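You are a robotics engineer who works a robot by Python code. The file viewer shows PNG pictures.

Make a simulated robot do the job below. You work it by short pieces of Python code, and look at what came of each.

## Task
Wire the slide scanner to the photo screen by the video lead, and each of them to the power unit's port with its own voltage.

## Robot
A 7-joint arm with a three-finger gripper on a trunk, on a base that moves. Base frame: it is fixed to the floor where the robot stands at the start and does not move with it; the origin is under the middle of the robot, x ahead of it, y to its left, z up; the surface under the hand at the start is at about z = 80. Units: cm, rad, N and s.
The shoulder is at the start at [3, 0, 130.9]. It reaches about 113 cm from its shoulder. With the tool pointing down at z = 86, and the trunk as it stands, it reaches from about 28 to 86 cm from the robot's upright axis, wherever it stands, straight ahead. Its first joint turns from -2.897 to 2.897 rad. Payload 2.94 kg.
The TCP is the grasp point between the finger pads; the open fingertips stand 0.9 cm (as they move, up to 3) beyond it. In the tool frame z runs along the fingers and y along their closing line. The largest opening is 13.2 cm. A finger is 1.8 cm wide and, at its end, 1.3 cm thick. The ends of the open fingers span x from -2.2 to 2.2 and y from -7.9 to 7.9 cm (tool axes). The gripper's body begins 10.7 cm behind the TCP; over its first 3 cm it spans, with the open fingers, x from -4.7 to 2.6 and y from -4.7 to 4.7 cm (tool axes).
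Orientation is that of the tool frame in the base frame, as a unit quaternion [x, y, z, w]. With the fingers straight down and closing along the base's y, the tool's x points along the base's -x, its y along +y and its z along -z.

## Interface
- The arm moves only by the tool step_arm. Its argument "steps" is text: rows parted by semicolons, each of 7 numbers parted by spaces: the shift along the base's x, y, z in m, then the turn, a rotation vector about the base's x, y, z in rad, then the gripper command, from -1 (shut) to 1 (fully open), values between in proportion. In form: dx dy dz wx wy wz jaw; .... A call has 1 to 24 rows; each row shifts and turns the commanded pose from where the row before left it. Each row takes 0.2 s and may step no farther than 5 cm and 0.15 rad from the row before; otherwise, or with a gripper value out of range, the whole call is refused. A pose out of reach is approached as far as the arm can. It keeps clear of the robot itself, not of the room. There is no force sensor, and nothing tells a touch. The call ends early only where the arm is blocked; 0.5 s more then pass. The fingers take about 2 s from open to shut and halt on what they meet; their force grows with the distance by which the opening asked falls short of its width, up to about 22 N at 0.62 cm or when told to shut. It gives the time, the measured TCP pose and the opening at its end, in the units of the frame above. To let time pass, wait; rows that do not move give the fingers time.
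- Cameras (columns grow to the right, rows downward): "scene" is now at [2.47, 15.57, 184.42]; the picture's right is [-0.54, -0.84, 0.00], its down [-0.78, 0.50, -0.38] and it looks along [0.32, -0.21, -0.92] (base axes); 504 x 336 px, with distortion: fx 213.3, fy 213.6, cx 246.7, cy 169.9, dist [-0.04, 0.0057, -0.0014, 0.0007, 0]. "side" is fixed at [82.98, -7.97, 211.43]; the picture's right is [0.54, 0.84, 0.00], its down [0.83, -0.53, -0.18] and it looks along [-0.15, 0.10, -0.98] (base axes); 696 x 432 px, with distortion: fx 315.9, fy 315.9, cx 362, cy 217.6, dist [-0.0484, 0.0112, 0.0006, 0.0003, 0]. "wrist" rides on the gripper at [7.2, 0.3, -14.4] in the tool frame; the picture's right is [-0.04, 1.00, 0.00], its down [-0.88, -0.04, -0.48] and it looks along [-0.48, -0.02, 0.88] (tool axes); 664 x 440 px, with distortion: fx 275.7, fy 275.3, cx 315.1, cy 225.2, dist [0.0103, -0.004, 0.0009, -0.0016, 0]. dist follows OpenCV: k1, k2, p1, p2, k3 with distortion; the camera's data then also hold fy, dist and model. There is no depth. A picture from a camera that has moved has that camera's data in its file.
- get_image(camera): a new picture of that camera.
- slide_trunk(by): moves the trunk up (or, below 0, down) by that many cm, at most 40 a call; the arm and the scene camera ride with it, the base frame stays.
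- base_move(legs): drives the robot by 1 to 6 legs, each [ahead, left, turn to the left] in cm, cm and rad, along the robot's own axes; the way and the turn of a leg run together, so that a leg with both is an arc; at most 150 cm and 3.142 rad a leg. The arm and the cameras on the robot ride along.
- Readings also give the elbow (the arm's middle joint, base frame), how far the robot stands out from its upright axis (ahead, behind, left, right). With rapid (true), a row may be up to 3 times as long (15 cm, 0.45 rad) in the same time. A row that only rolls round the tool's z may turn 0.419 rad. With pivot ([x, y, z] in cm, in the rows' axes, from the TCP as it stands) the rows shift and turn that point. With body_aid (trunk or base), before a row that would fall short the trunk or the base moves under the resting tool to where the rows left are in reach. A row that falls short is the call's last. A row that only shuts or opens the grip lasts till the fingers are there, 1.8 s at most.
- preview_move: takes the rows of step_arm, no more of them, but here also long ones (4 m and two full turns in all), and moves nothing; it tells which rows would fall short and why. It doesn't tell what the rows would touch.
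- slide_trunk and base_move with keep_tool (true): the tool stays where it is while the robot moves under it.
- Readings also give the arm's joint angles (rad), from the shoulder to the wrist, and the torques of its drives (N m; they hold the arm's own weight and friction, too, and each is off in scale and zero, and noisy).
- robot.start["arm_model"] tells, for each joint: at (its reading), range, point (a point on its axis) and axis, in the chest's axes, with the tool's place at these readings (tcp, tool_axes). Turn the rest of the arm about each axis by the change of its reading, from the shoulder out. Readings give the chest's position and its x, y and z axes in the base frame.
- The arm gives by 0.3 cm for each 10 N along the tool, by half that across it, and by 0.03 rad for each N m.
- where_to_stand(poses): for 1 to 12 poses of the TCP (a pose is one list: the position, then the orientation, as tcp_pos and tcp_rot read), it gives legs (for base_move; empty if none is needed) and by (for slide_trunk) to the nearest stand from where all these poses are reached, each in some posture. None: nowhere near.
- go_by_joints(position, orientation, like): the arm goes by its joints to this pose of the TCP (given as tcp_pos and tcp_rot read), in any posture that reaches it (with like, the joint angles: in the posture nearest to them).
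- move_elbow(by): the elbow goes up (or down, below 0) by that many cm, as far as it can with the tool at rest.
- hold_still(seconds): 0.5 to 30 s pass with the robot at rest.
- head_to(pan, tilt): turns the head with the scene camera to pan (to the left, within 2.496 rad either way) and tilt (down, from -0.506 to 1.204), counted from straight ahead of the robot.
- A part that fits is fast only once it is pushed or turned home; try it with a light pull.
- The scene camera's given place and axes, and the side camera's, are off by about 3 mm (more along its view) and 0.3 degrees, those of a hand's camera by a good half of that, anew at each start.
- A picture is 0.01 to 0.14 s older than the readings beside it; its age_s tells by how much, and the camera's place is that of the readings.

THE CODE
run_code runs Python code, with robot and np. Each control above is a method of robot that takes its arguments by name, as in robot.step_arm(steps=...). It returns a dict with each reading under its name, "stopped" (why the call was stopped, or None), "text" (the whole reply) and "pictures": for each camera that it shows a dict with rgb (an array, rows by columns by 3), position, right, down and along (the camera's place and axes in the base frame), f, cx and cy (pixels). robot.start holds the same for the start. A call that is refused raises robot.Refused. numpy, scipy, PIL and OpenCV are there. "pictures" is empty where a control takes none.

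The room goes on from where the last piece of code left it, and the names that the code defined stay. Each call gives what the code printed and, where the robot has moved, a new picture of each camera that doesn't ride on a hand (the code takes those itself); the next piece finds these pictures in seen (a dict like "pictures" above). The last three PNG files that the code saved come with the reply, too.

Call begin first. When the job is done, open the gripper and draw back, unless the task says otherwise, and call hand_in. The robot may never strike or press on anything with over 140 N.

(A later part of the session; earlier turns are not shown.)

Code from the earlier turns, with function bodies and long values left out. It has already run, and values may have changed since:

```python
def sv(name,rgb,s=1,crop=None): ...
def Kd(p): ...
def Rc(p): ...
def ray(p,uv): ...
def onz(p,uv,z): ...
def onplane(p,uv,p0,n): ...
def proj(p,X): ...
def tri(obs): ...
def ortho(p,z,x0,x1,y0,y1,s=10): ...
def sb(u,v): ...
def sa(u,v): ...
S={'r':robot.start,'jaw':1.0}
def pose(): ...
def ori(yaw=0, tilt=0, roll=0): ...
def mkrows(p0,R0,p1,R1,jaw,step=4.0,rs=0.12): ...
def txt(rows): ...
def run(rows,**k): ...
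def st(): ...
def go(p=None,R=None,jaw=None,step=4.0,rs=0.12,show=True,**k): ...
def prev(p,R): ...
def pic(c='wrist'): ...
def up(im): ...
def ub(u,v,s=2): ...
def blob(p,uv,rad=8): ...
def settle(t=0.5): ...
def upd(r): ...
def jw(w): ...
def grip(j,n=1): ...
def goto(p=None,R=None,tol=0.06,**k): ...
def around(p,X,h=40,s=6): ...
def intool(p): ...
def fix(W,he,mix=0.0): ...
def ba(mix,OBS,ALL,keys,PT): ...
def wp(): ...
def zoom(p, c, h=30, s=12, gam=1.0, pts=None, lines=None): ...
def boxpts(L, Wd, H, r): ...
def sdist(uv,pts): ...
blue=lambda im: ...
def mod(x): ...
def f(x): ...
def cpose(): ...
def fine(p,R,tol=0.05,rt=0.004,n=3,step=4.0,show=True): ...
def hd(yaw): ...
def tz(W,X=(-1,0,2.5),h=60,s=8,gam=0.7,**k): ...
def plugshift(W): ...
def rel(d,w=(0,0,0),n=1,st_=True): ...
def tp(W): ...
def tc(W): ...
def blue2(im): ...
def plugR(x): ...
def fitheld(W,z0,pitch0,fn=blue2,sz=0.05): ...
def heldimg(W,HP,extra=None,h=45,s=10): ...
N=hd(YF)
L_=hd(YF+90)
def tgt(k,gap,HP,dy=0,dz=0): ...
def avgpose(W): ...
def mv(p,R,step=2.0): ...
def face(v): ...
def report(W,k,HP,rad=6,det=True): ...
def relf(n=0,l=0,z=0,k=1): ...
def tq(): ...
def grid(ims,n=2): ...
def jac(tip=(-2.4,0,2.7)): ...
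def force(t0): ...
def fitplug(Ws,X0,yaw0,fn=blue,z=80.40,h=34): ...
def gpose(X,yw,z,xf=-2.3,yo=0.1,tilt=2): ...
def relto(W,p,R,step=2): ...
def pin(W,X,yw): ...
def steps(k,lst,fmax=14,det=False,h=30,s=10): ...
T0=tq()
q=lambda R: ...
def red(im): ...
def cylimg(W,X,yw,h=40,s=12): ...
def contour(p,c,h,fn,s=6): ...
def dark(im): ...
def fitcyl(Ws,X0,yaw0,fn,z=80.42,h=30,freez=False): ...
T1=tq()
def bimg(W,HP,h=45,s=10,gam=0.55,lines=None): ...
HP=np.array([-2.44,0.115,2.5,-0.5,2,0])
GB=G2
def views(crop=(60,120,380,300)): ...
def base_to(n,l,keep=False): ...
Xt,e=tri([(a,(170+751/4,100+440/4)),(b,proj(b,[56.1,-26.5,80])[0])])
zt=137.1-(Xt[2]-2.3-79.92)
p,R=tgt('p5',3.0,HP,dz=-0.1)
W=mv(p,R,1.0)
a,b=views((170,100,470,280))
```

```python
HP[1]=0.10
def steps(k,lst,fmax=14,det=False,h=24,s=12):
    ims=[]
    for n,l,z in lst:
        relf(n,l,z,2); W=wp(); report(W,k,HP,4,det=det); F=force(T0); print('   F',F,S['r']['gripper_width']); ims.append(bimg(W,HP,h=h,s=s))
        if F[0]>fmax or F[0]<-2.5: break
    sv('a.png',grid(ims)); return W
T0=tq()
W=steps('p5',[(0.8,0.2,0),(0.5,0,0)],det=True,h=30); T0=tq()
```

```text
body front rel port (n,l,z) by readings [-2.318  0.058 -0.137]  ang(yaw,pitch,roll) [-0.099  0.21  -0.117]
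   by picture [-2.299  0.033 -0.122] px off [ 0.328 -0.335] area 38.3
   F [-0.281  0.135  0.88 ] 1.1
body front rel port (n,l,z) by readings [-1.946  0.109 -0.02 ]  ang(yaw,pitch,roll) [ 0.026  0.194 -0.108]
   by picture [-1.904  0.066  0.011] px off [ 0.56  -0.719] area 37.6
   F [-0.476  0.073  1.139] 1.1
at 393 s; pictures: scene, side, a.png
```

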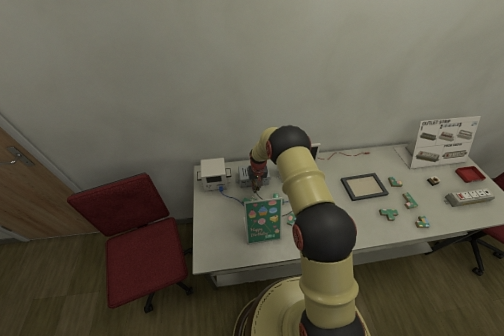

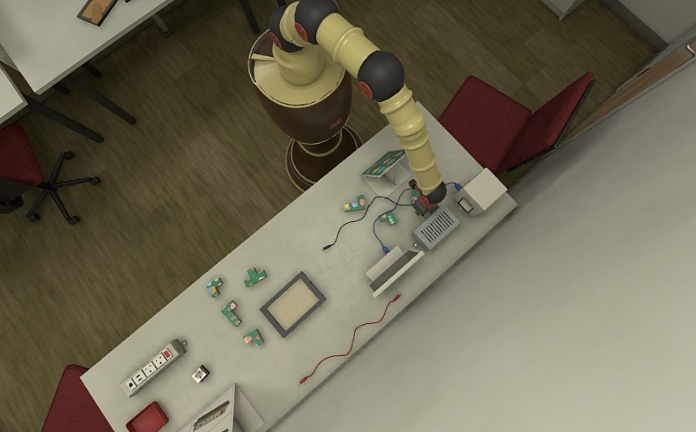

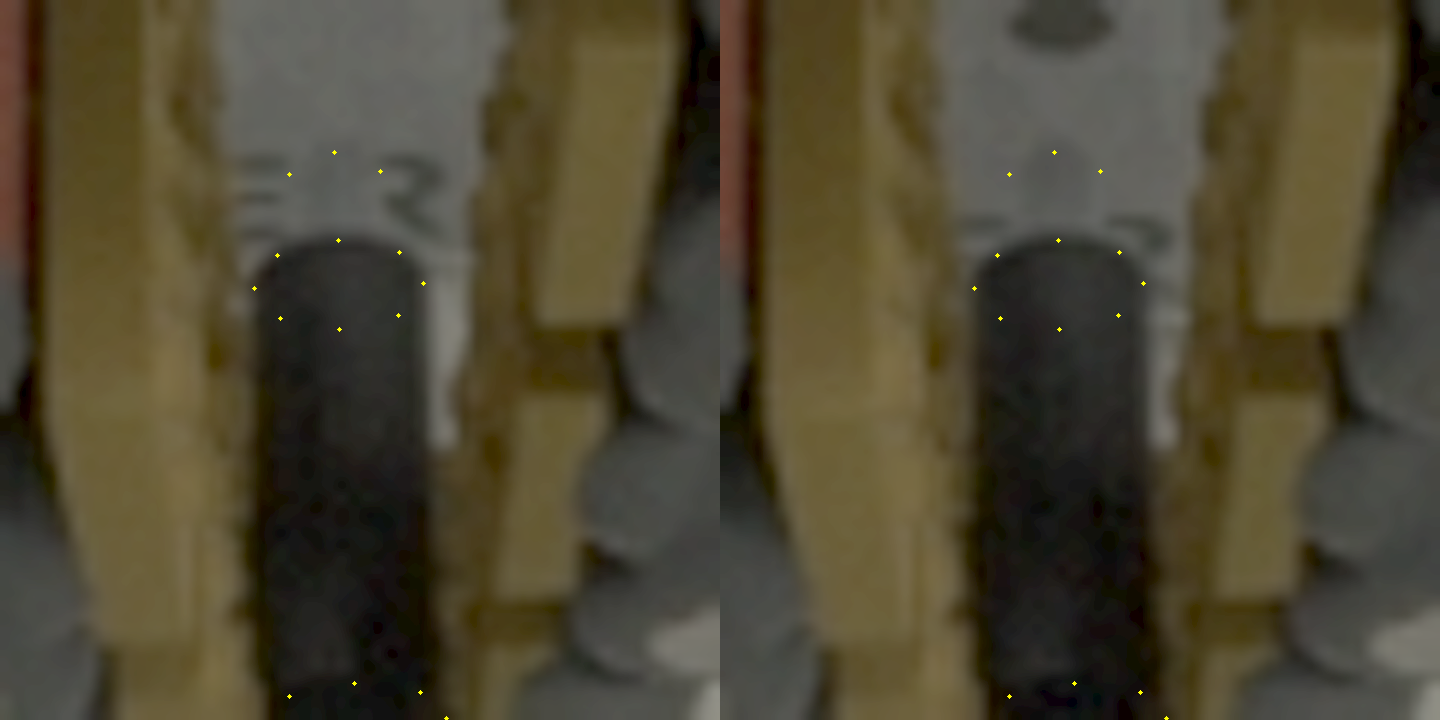

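```python
W=steps('p5',[(0.5,-0.05,-0.04),(0.3,0,0),(0.25,0,0),(0.25,0,0)],fmax=5)
```

```text
body front rel port (n,l,z) by readings [-1.338  0.001 -0.095]  ang(yaw,pitch,roll) [-0.051  0.16  -0.047]
   F [0.17  0.11  0.092] 1.1
body front rel port (n,l,z) by readings [-1.1    0.041 -0.118]  ang(yaw,pitch,roll) [-0.033  0.18  -0.043]
   F [ 0.149 -0.013  0.358] 1.1
body front rel port (n,l,z) by readings [-0.762  0.112 -0.117]  ang(yaw,pitch,roll) [-0.118  0.179 -0.16 ]
   F [ 1.644  1.779 -0.052] 1.1
body front rel port (n,l,z) by readings [-0.539  0.019 -0.111]  ang(yaw,pitch,roll) [-0.188  0.365 -0.112]
   F [ 4.926  2.397 -0.877] 1.1
at 398 s; pictures: scene, side, a.png
```

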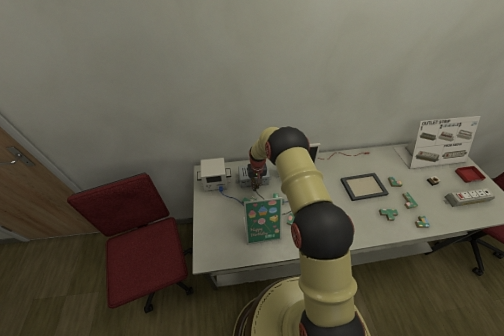

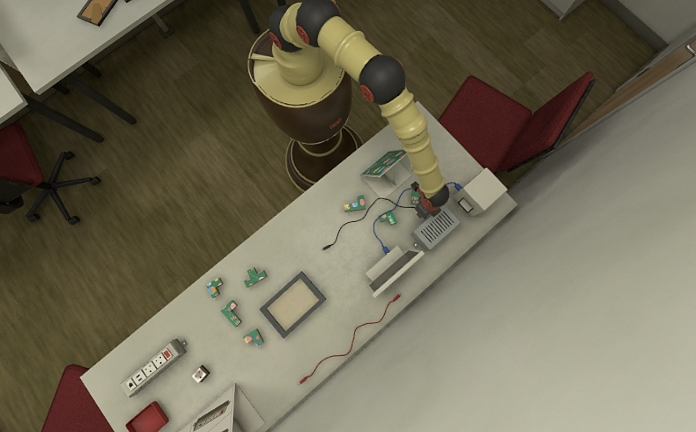

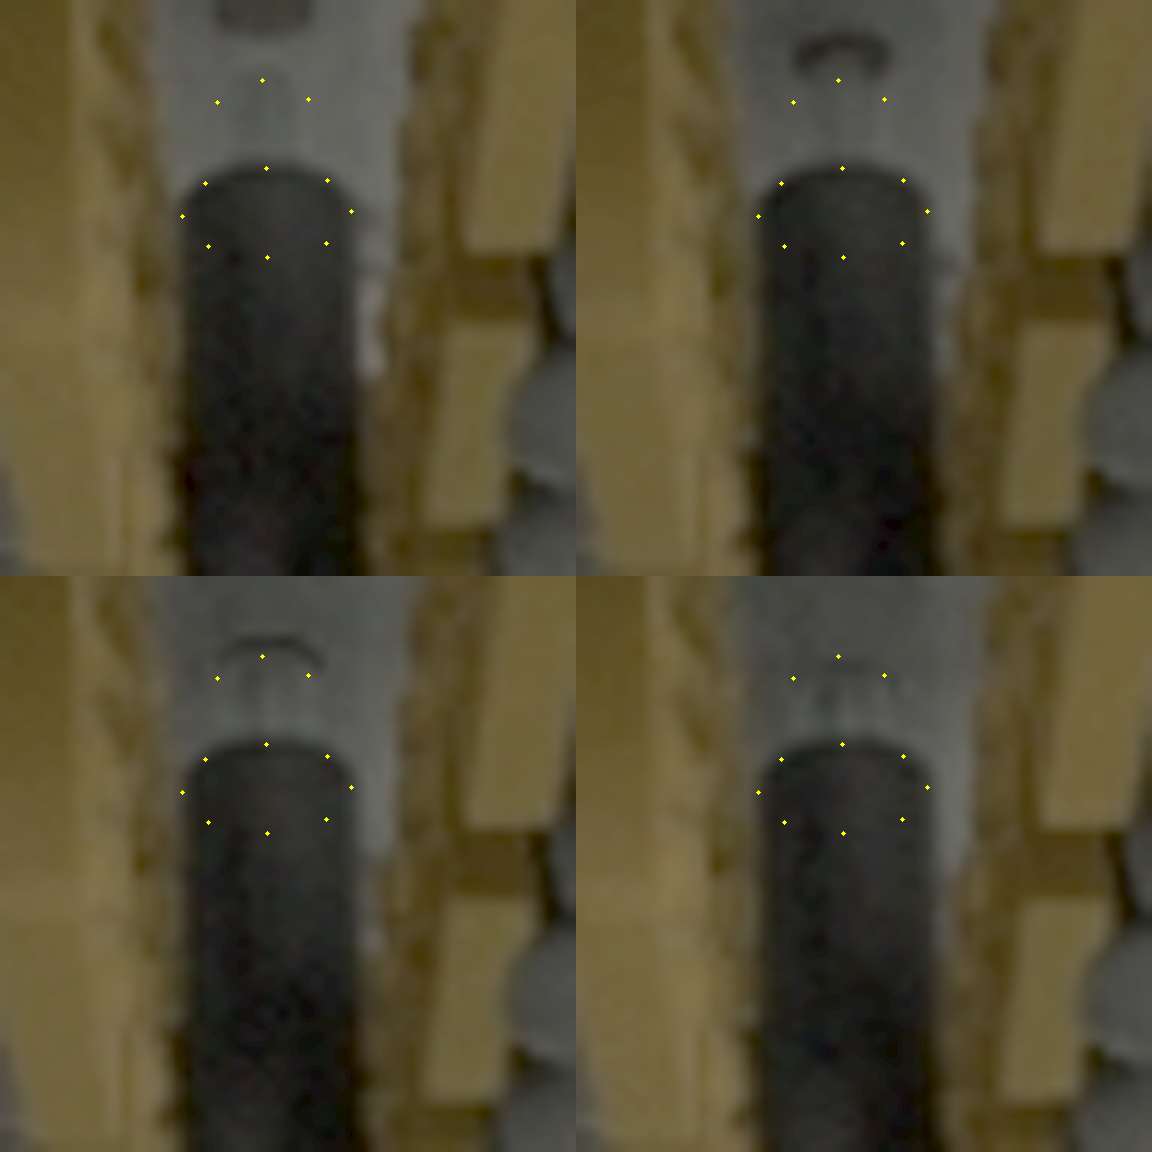

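```python
W=steps('p5',[(0.25,-0.08,0)]+[(0.25,0,0)]*5,fmax=15,h=28,s=8)
```

```text
body front rel port (n,l,z) by readings [-0.472  0.015 -0.272]  ang(yaw,pitch,roll) [-0.001  0.369 -0.15 ]
   F [ 6.225 -0.525 -1.203] 1.1
body front rel port (n,l,z) by readings [-0.503 -0.069 -0.185]  ang(yaw,pitch,roll) [ 0.054  0.55  -0.048]
   F [ 7.083 -1.087  0.311] 1.1
body front rel port (n,l,z) by readings [-0.358 -0.02  -0.311]  ang(yaw,pitch,roll) [ 0.014  0.784 -0.062]
   F [11.373 -1.475 -0.854] 1.1
body front rel port (n,l,z) by readings [ 0.071 -0.008 -0.357]  ang(yaw,pitch,roll) [-0.03   0.763 -0.146]
   F [9.226 0.317 0.674] 1.1
body front rel port (n,l,z) by readings [ 0.106 -0.01  -0.323]  ang(yaw,pitch,roll) [ 0.022  0.965 -0.023]
   F [13.097  0.537 -2.551] 1.1
body front rel port (n,l,z) by readings [ 0.052 -0.001 -0.394]  ang(yaw,pitch,roll) [ 0.001  1.263 -0.051]
   F [16.253  0.118 -2.277] 1.1
at 405 s; pictures: scene, side, a.png
```

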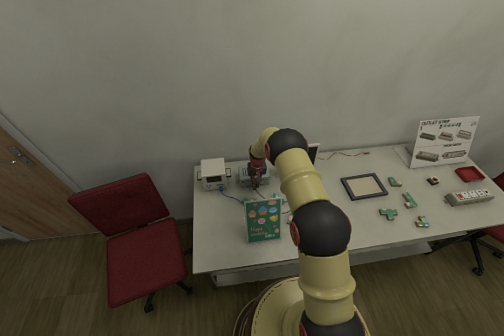

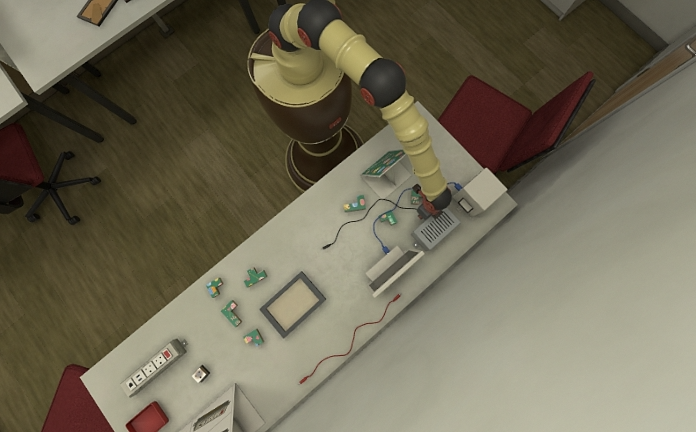

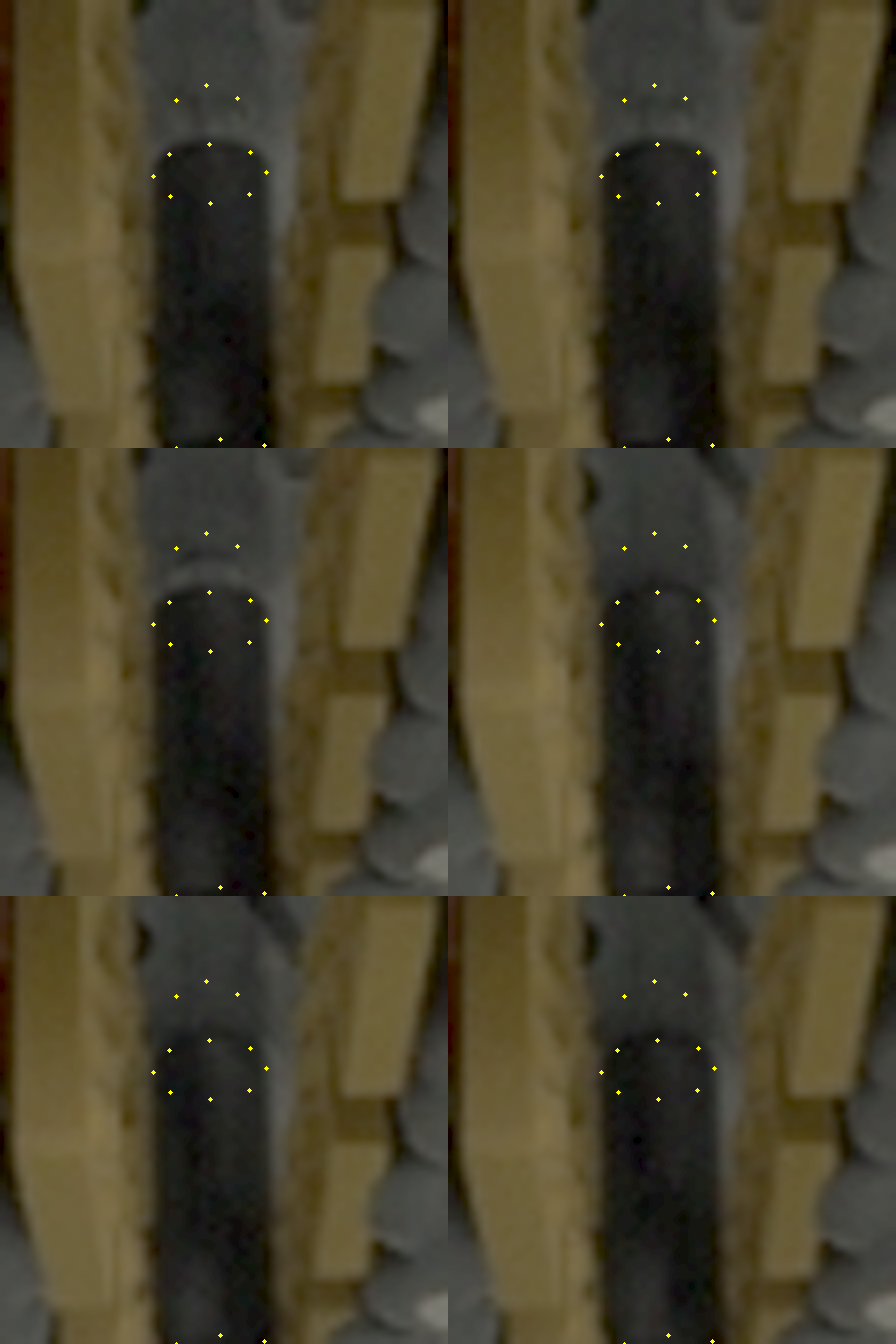

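```python
W=steps('p5',[(-0.5,0,-0.1),(-0.35,0,-0.1),(-0.15,0,0),(-0.15,0,0),(-0.15,0,0)],fmax=25,h=28,s=8)
```

```text
body front rel port (n,l,z) by readings [ 0.114 -0.    -0.373]  ang(yaw,pitch,roll) [-0.061  0.668 -0.165]
   F [ 8.638  1.732 -0.657] 1.1
body front rel port (n,l,z) by readings [ 0.091  0.038 -0.352]  ang(yaw,pitch,roll) [-0.033  0.235  0.022]
   F [0.865 0.878 1.609] 1.1
body front rel port (n,l,z) by readings [ 0.07  -0.036 -0.326]  ang(yaw,pitch,roll) [-0.046  0.068 -0.051]
   F [-2.116  0.847  1.691] 1.1
body front rel port (n,l,z) by readings [ 0.14  -0.032 -0.304]  ang(yaw,pitch,roll) [-0.044 -0.104 -0.099]
   F [-4.142  1.526  2.422] 1.1
at 409 s; pictures: scene, side, a.png
```

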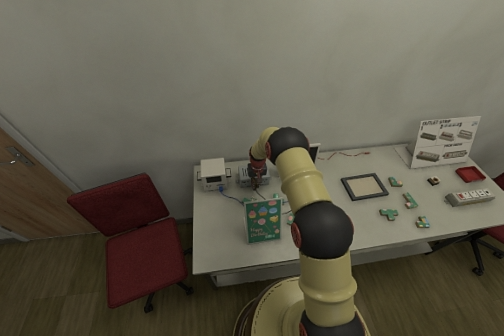

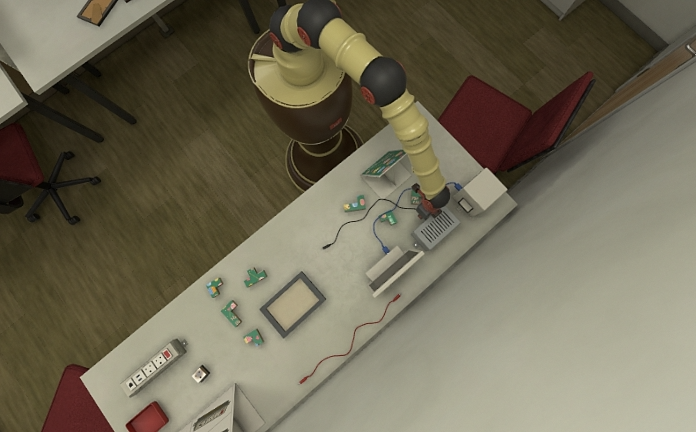

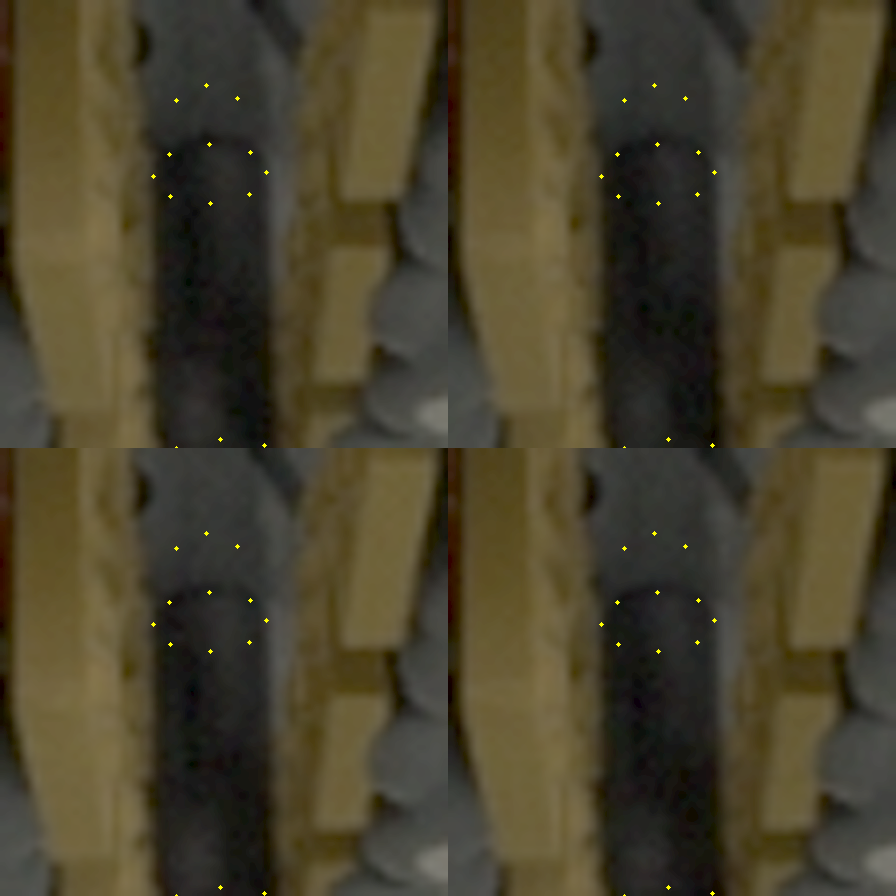

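```python
relf(0.25,0,-0.05,1)
grip(jw(3.0),2)
relf(-0.4,0,0,1); relf(-1.0,0,6,3)
go([72,25,97],ori(8,2)); settle(); Wa=wp()
go([72,2,104],ori(8,2))
go([66,-13,98],ori(-90,2))
go([65.6,-13.5,88],ori(-92,2)); settle()
W=wp(); sv('a.png',up(Wa['rgb']),2); sv('b.png',up(W['rgb']),2)
```

```text
width 2.98
t 415.1 tcp [72.15 24.94 96.84] yaw/tilt/roll [ 8.142  2.05  -0.261] w 2.98 q [-0.042, 0.562, 0.572, 1.316, -0.009, 0.651, 0.056] elbow [41.46, 19.68, 153.19] base [5.37, 12.28, 0.144] trunk [-35.0, 19.0]
t 418.0 tcp [ 72.26   1.45 103.99] yaw/tilt/roll [8.034 1.846 0.1  ] w 2.98 q [0.328, 0.466, 0.532, 1.351, 0.019, 0.756, -0.333] elbow [38.78, 7.23, 156.97] base [5.37, 12.28, 0.144] trunk [-35.0, 19.0]
t 421.6 tcp [ 65.68 -12.7   97.79] yaw/tilt/roll [-90.167   1.783  -0.322] w 2.98 q [0.557, 0.511, 0.588, 1.36, -0.045, 0.67, 1.201] elbow [38.78, -0.28, 154.69] base [5.37, 12.28, 0.144] trunk [-35.0, 19.0]
t 423.2 tcp [ 65.56 -13.58  88.17] yaw/tilt/roll [-91.699   1.861   0.271] w 2.98 q [0.567, 0.668, 0.632, 1.279, -0.056, 0.539, 1.23] elbow [41.73, -2.18, 148.05] base [5.37, 12.28, 0.144] trunk [-35.0, 19.0]
at 424 s; pictures: scene, side, a.png, b.png
```

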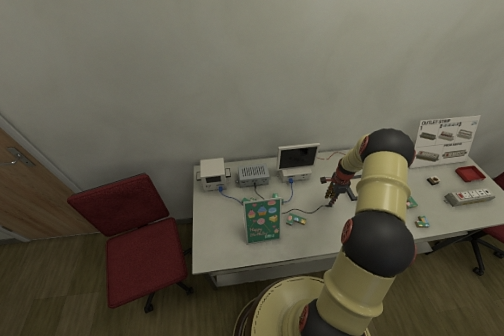

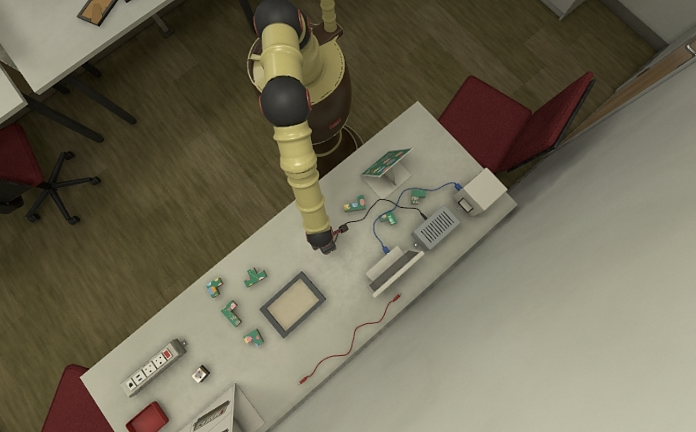

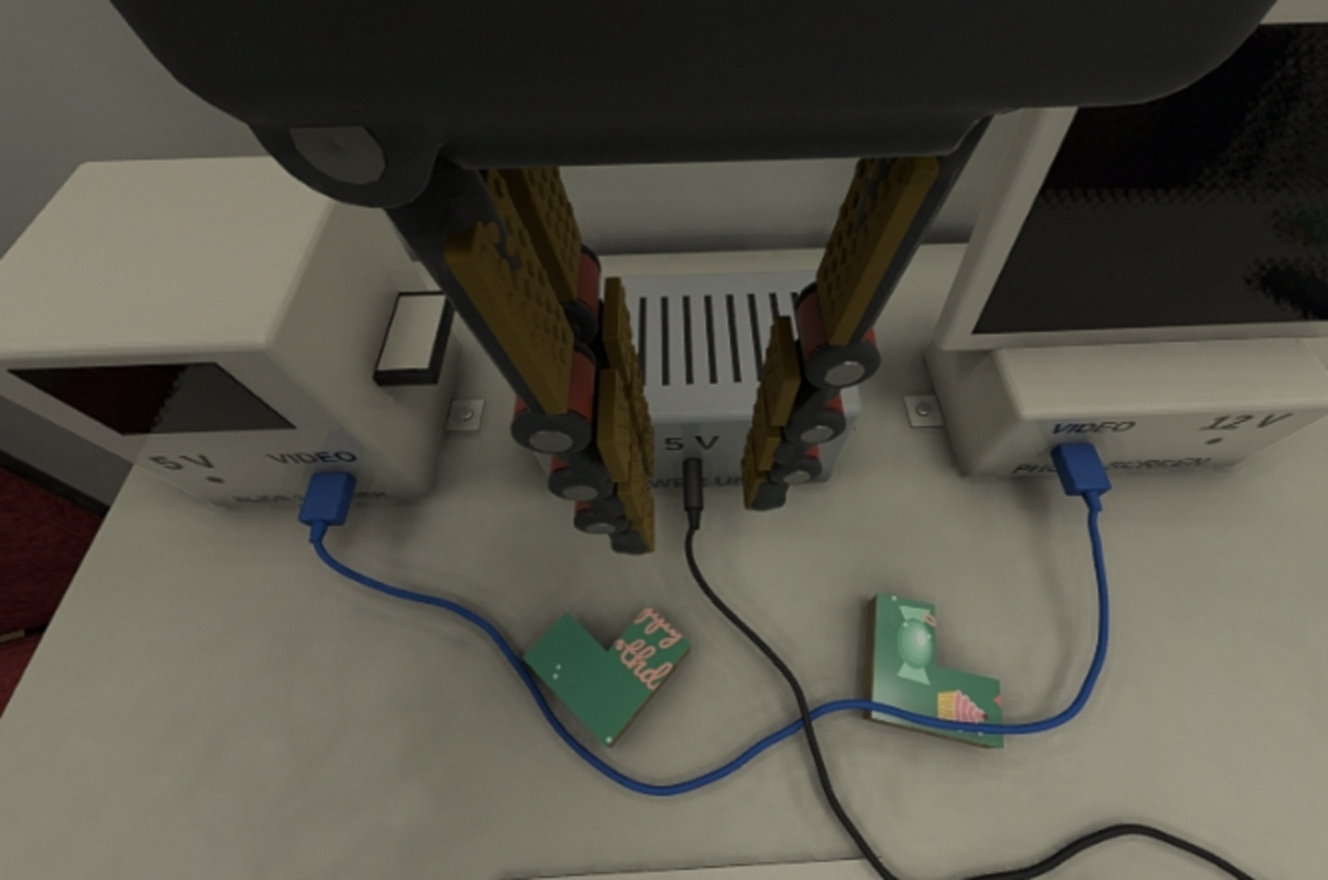

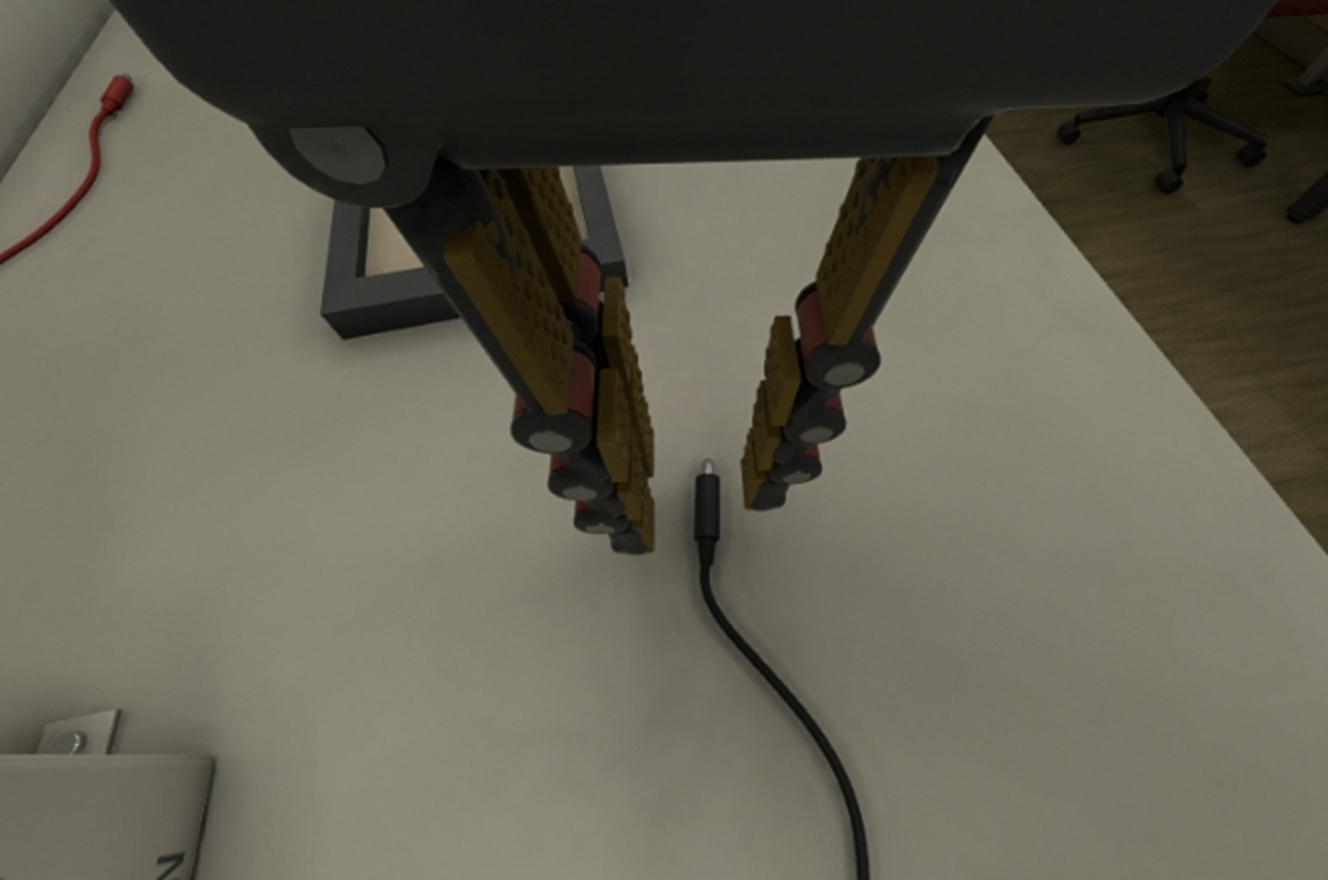

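```python
def pick_down(W,X,yw,fn):
    global T1
    X,yw,res=fitcyl([W],X,yw,fn); print(X,yw,res)
    W=relto(W,*gpose(X,yw,84.5,-2.4)); grip(jw(2.2),1); W=wp(); X,yw,res=fitcyl([W],X,yw,fn); pin(W,X,yw); T1=tq()
    W=relto(W,*gpose(X,yw,83.15,-2.4)); X,yw,res=fitcyl([W],X,yw,fn); pin(W,X,yw); print(force(T1))
    W=relto(W,*gpose(X,yw,82.92,-2.4)); X,yw,res=fitcyl([W],X,yw,fn); pin(W,X,yw); print(force(T1),res)
    sv('a.png',cylimg(W,X,yw,45,10)); return W,X,yw
X0=onz(W,ub(708,478),80.42); X1=onz(W,ub(707,538),80.42); yw=np.degrees(np.arctan2(*(X0-X1)[1::-1]))
W,X,yw=pick_down(W,X0,yw,dark)
```

```text
[ 64.963 -16.179  80.42 ] -97.25299787642219 0.19891001488303797
width 2.16
plug in tool [-2.468  0.03   4.214] dyaw 1.7347790686507096 z 84.55062253163268
plug in tool [-2.324  0.09   2.837] dyaw 1.4017425063948394 z 83.1248867030889
[ 0.205 -0.091 -0.096]
plug in tool [-2.396  0.16   2.735] dyaw 0.424613274474126 z 82.999924050305
[ 0.366  0.231 -2.621] 0.40517800083884664
at 429 s; pictures: scene, side, a.png
```

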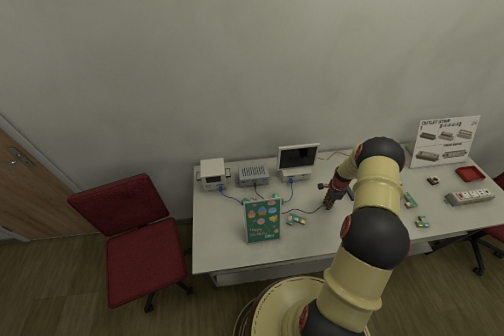

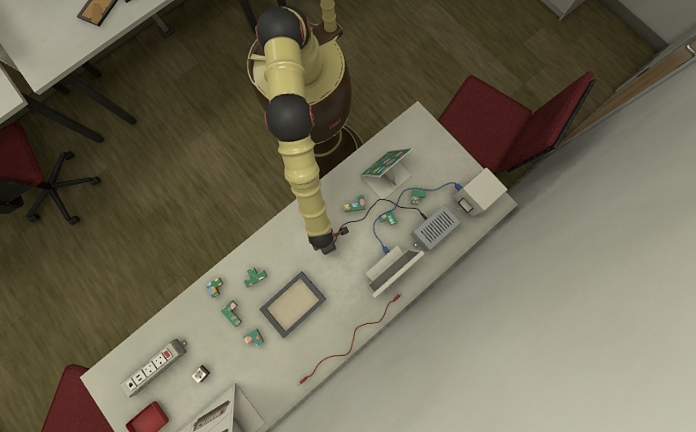

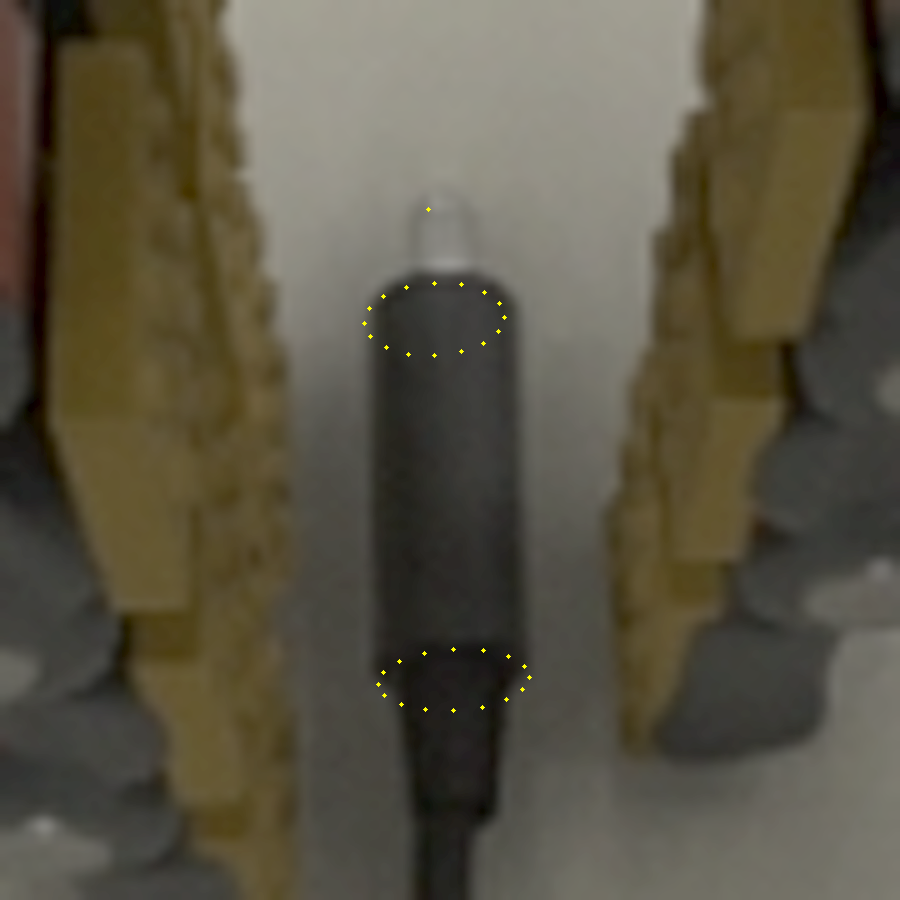

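```python
rel([0,0,-0.08])
grip(jw(1.5),1); grip(-1,2); G1=wp(); print(avgpose(G1)[0],force(T1))
rel([0,0,3],n=2); G2=wp(); print(S['r']['gripper_width'])
sv('a.png',np.hstack([bimg(GB,HP,36),bimg(G2,HP,36)]))
```

```text
width 1.57
width 1.08
[ 65.242 -13.668  82.855] [-0.292 -0.145 -1.314]
1.08
at 434 s; pictures: scene, side, a.png
```

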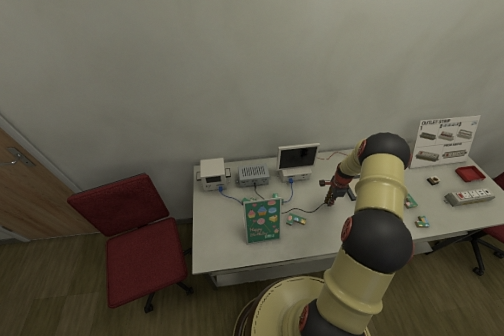

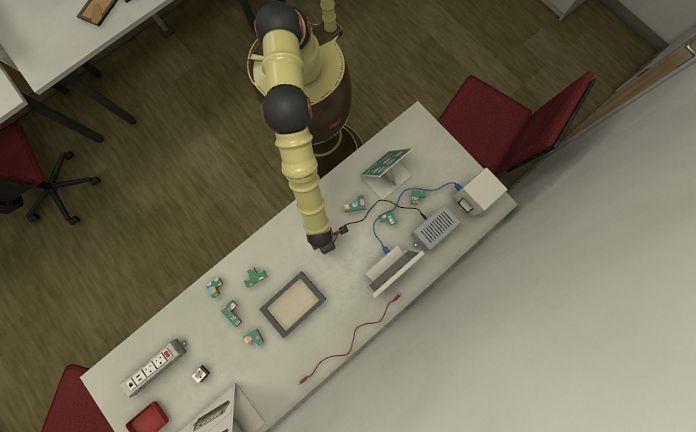

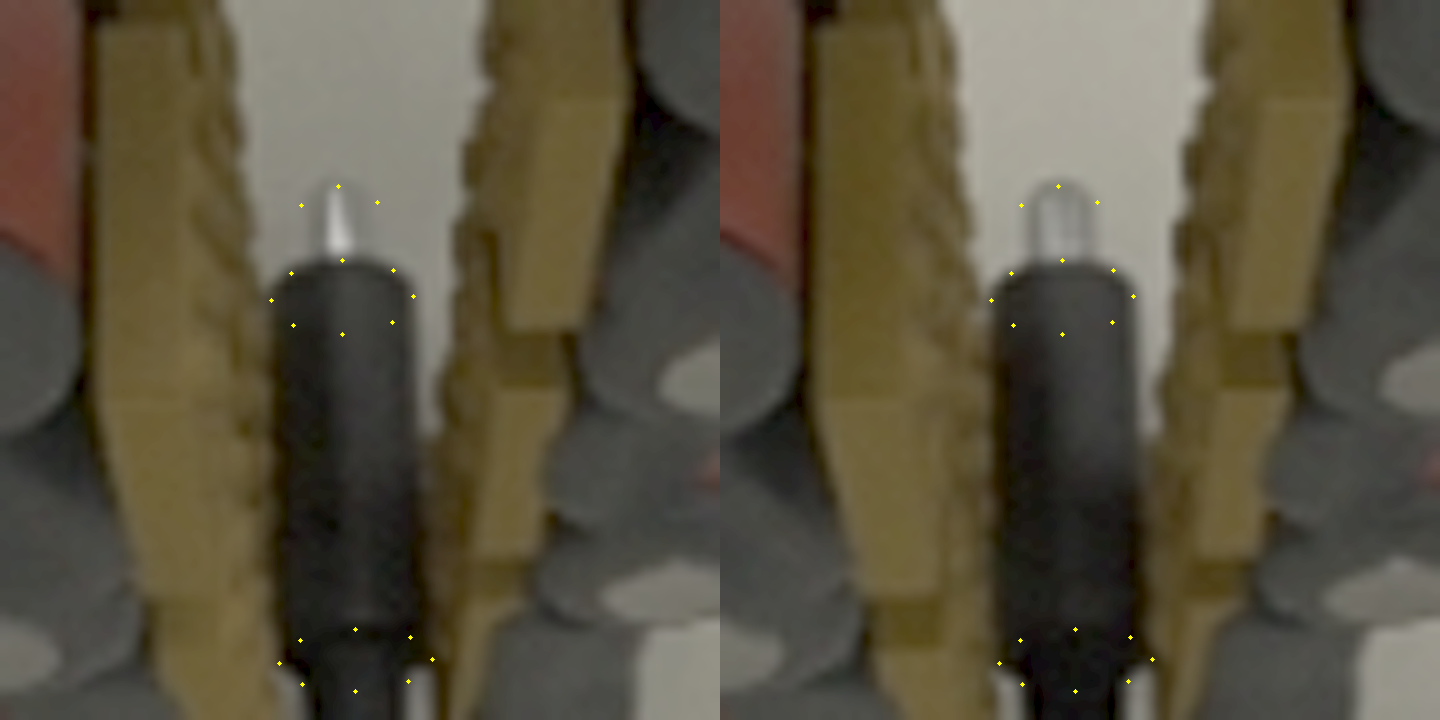

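```python
go([67,-9,106],ori(-80,2),step=1.5)
go([69,8,122],ori(-30,2),step=1.5)
go([70,25,126],ori(8,2),step=1.5)
go([67,42,121],ori(8,2),step=1.5)
go([60,52,108],ori(8,2),step=1.5); settle()
a,b=views((170,100,470,280))
```

```text
t 437.3 tcp [ 67.03  -8.87 106.03] yaw/tilt/roll [-80.181   2.127   0.143] w 1.08 q [0.49, 0.393, 0.545, 1.408, -0.044, 0.771, 1.089] elbow [35.43, 2.94, 159.19] base [5.37, 12.28, 0.144] trunk [-35.0, 19.0]
t 441.8 tcp [ 68.7    7.83 122.12] yaw/tilt/roll [-29.657   2.029  -0.055] w 1.08 q [0.225, 0.206, 0.433, 1.449, -0.017, 1.021, 0.449] elbow [29.41, 11.28, 165.79] base [5.37, 12.28, 0.144] trunk [-35.0, 19.0]
t 445.3 tcp [ 70.16  25.   125.85] yaw/tilt/roll [7.921 1.739 0.224] w 1.08 q [-0.045, 0.253, 0.377, 1.358, 0.005, 1.119, 0.052] elbow [29.73, 17.2, 165.67] base [5.37, 12.29, 0.144] trunk [-35.0, 19.0]
t 448.3 tcp [ 67.04  42.04 121.06] yaw/tilt/roll [8.262 2.189 0.072] w 1.08 q [-0.316, 0.33, 0.398, 1.319, -0.01, 1.051, 0.326] elbow [30.71, 24.09, 163.76] base [5.37, 12.28, 0.144] trunk [-35.0, 19.0]
t 451.3 tcp [ 59.89  52.07 107.92] yaw/tilt/roll [ 7.794  1.943 -0.132] w 1.08 q [-0.51, 0.419, 0.51, 1.36, -0.024, 0.819, 0.539] elbow [31.62, 30.65, 159.0] base [5.37, 12.28, 0.144] trunk [-35.0, 19.0]
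at 452 s; pictures: scene, side, a.png, b.png
```

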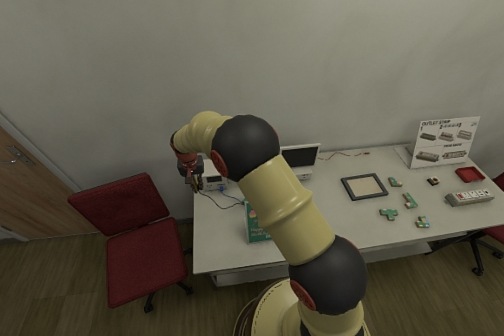

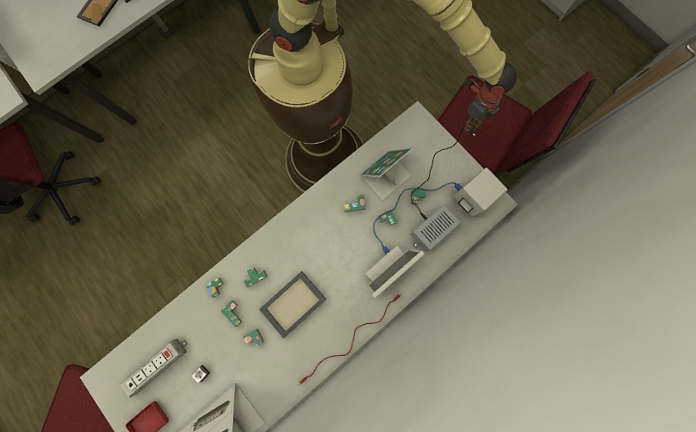

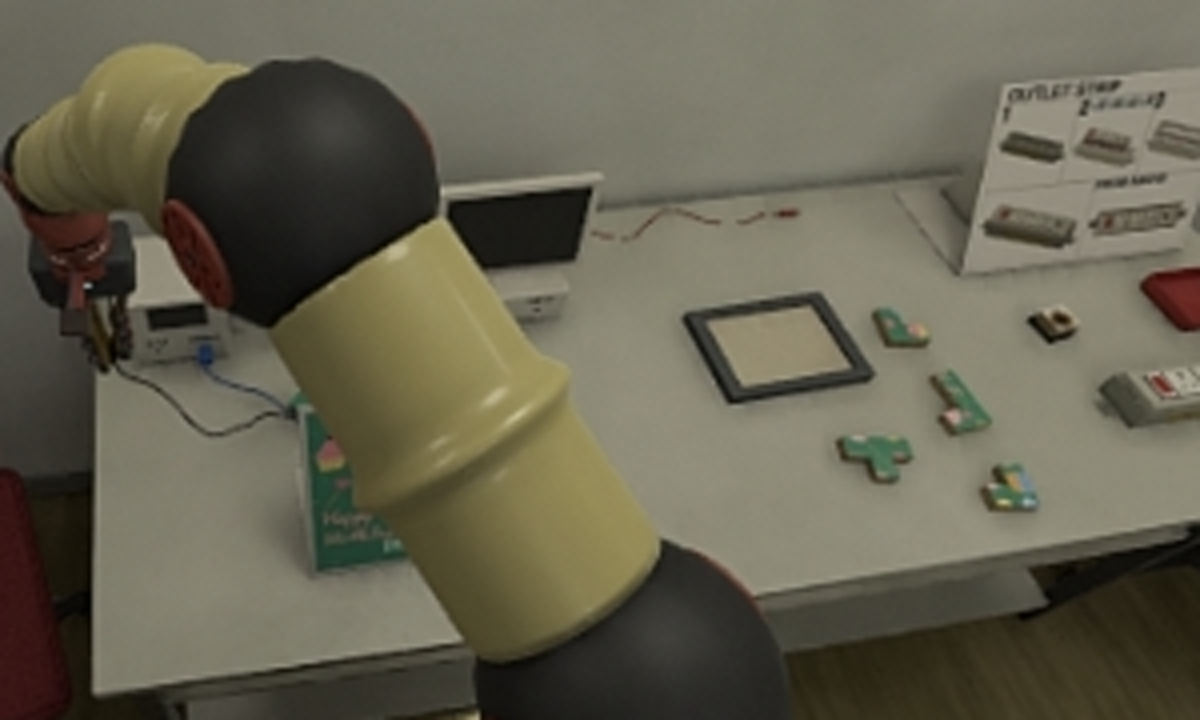

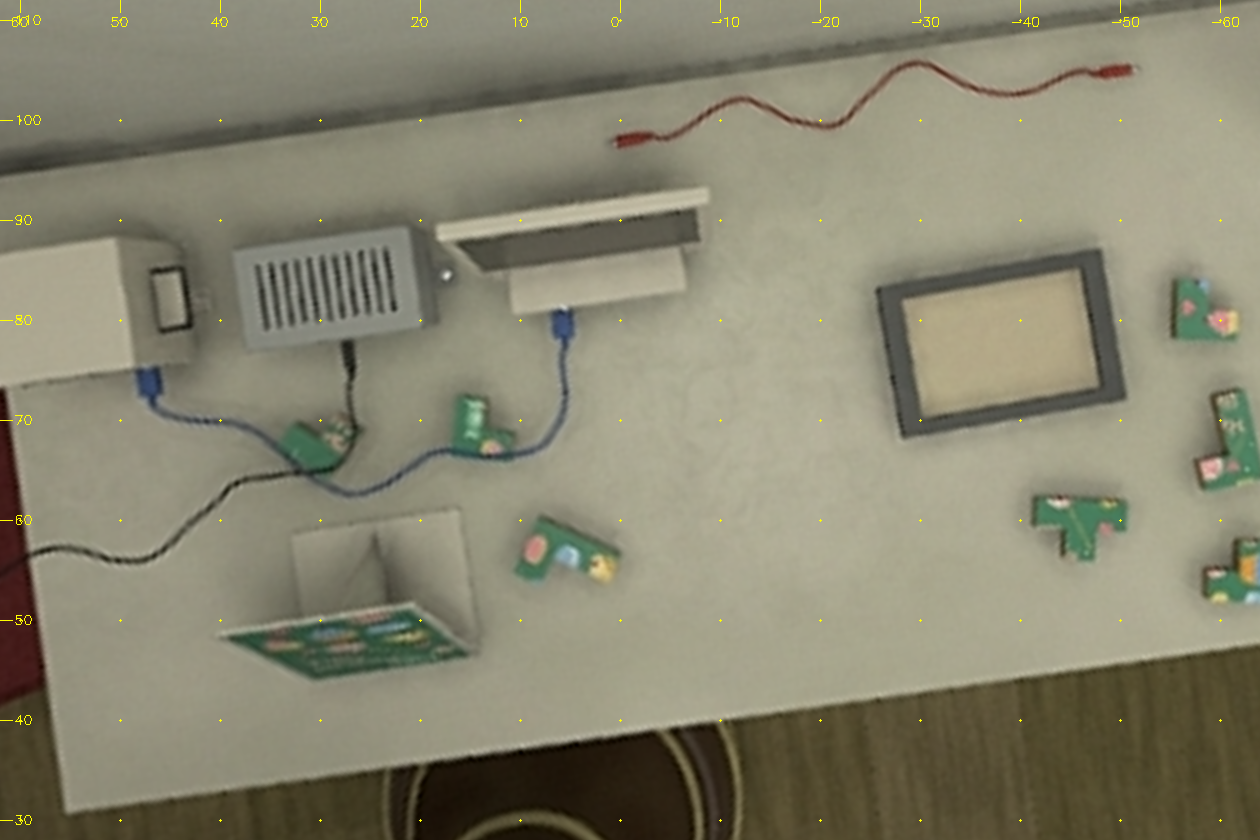

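```python
go([54,52,92],ori(8,2),step=1.5)
p,R=tgt('c5',5.0,HP,dz=-0.2); W=mv(p,R,1.0)
p,R=tgt('c5',2.6,HP,dz=-0.2); W=mv(p,R,1.0); report(W,'c5',HP,5)
a,b=views((170,100,470,280))
sv('a.png',np.hstack([bimg(G2,HP,45,8),bimg(W,HP,45,8)])); sv('c.png',up(W['rgb']),2)
```

```text
t 454.6 tcp [53.95 51.86 92.12] yaw/tilt/roll [ 8.257  1.821 -0.246] w 1.08 q [-0.569, 0.534, 0.656, 1.4, -0.042, 0.52, 0.609] elbow [33.7, 35.31, 152.3] base [5.37, 12.29, 0.144] trunk [-35.0, 19.0]
body front rel port (n,l,z) by readings [-2.488 -0.157 -0.198]  ang(yaw,pitch,roll) [ 0.169 -0.284  0.235]
   by picture [-2.519 -0.095 -0.223] px off [-0.811  0.549] area 39.7
at 460 s; pictures: scene, side, b.png, a.png, c.png
```

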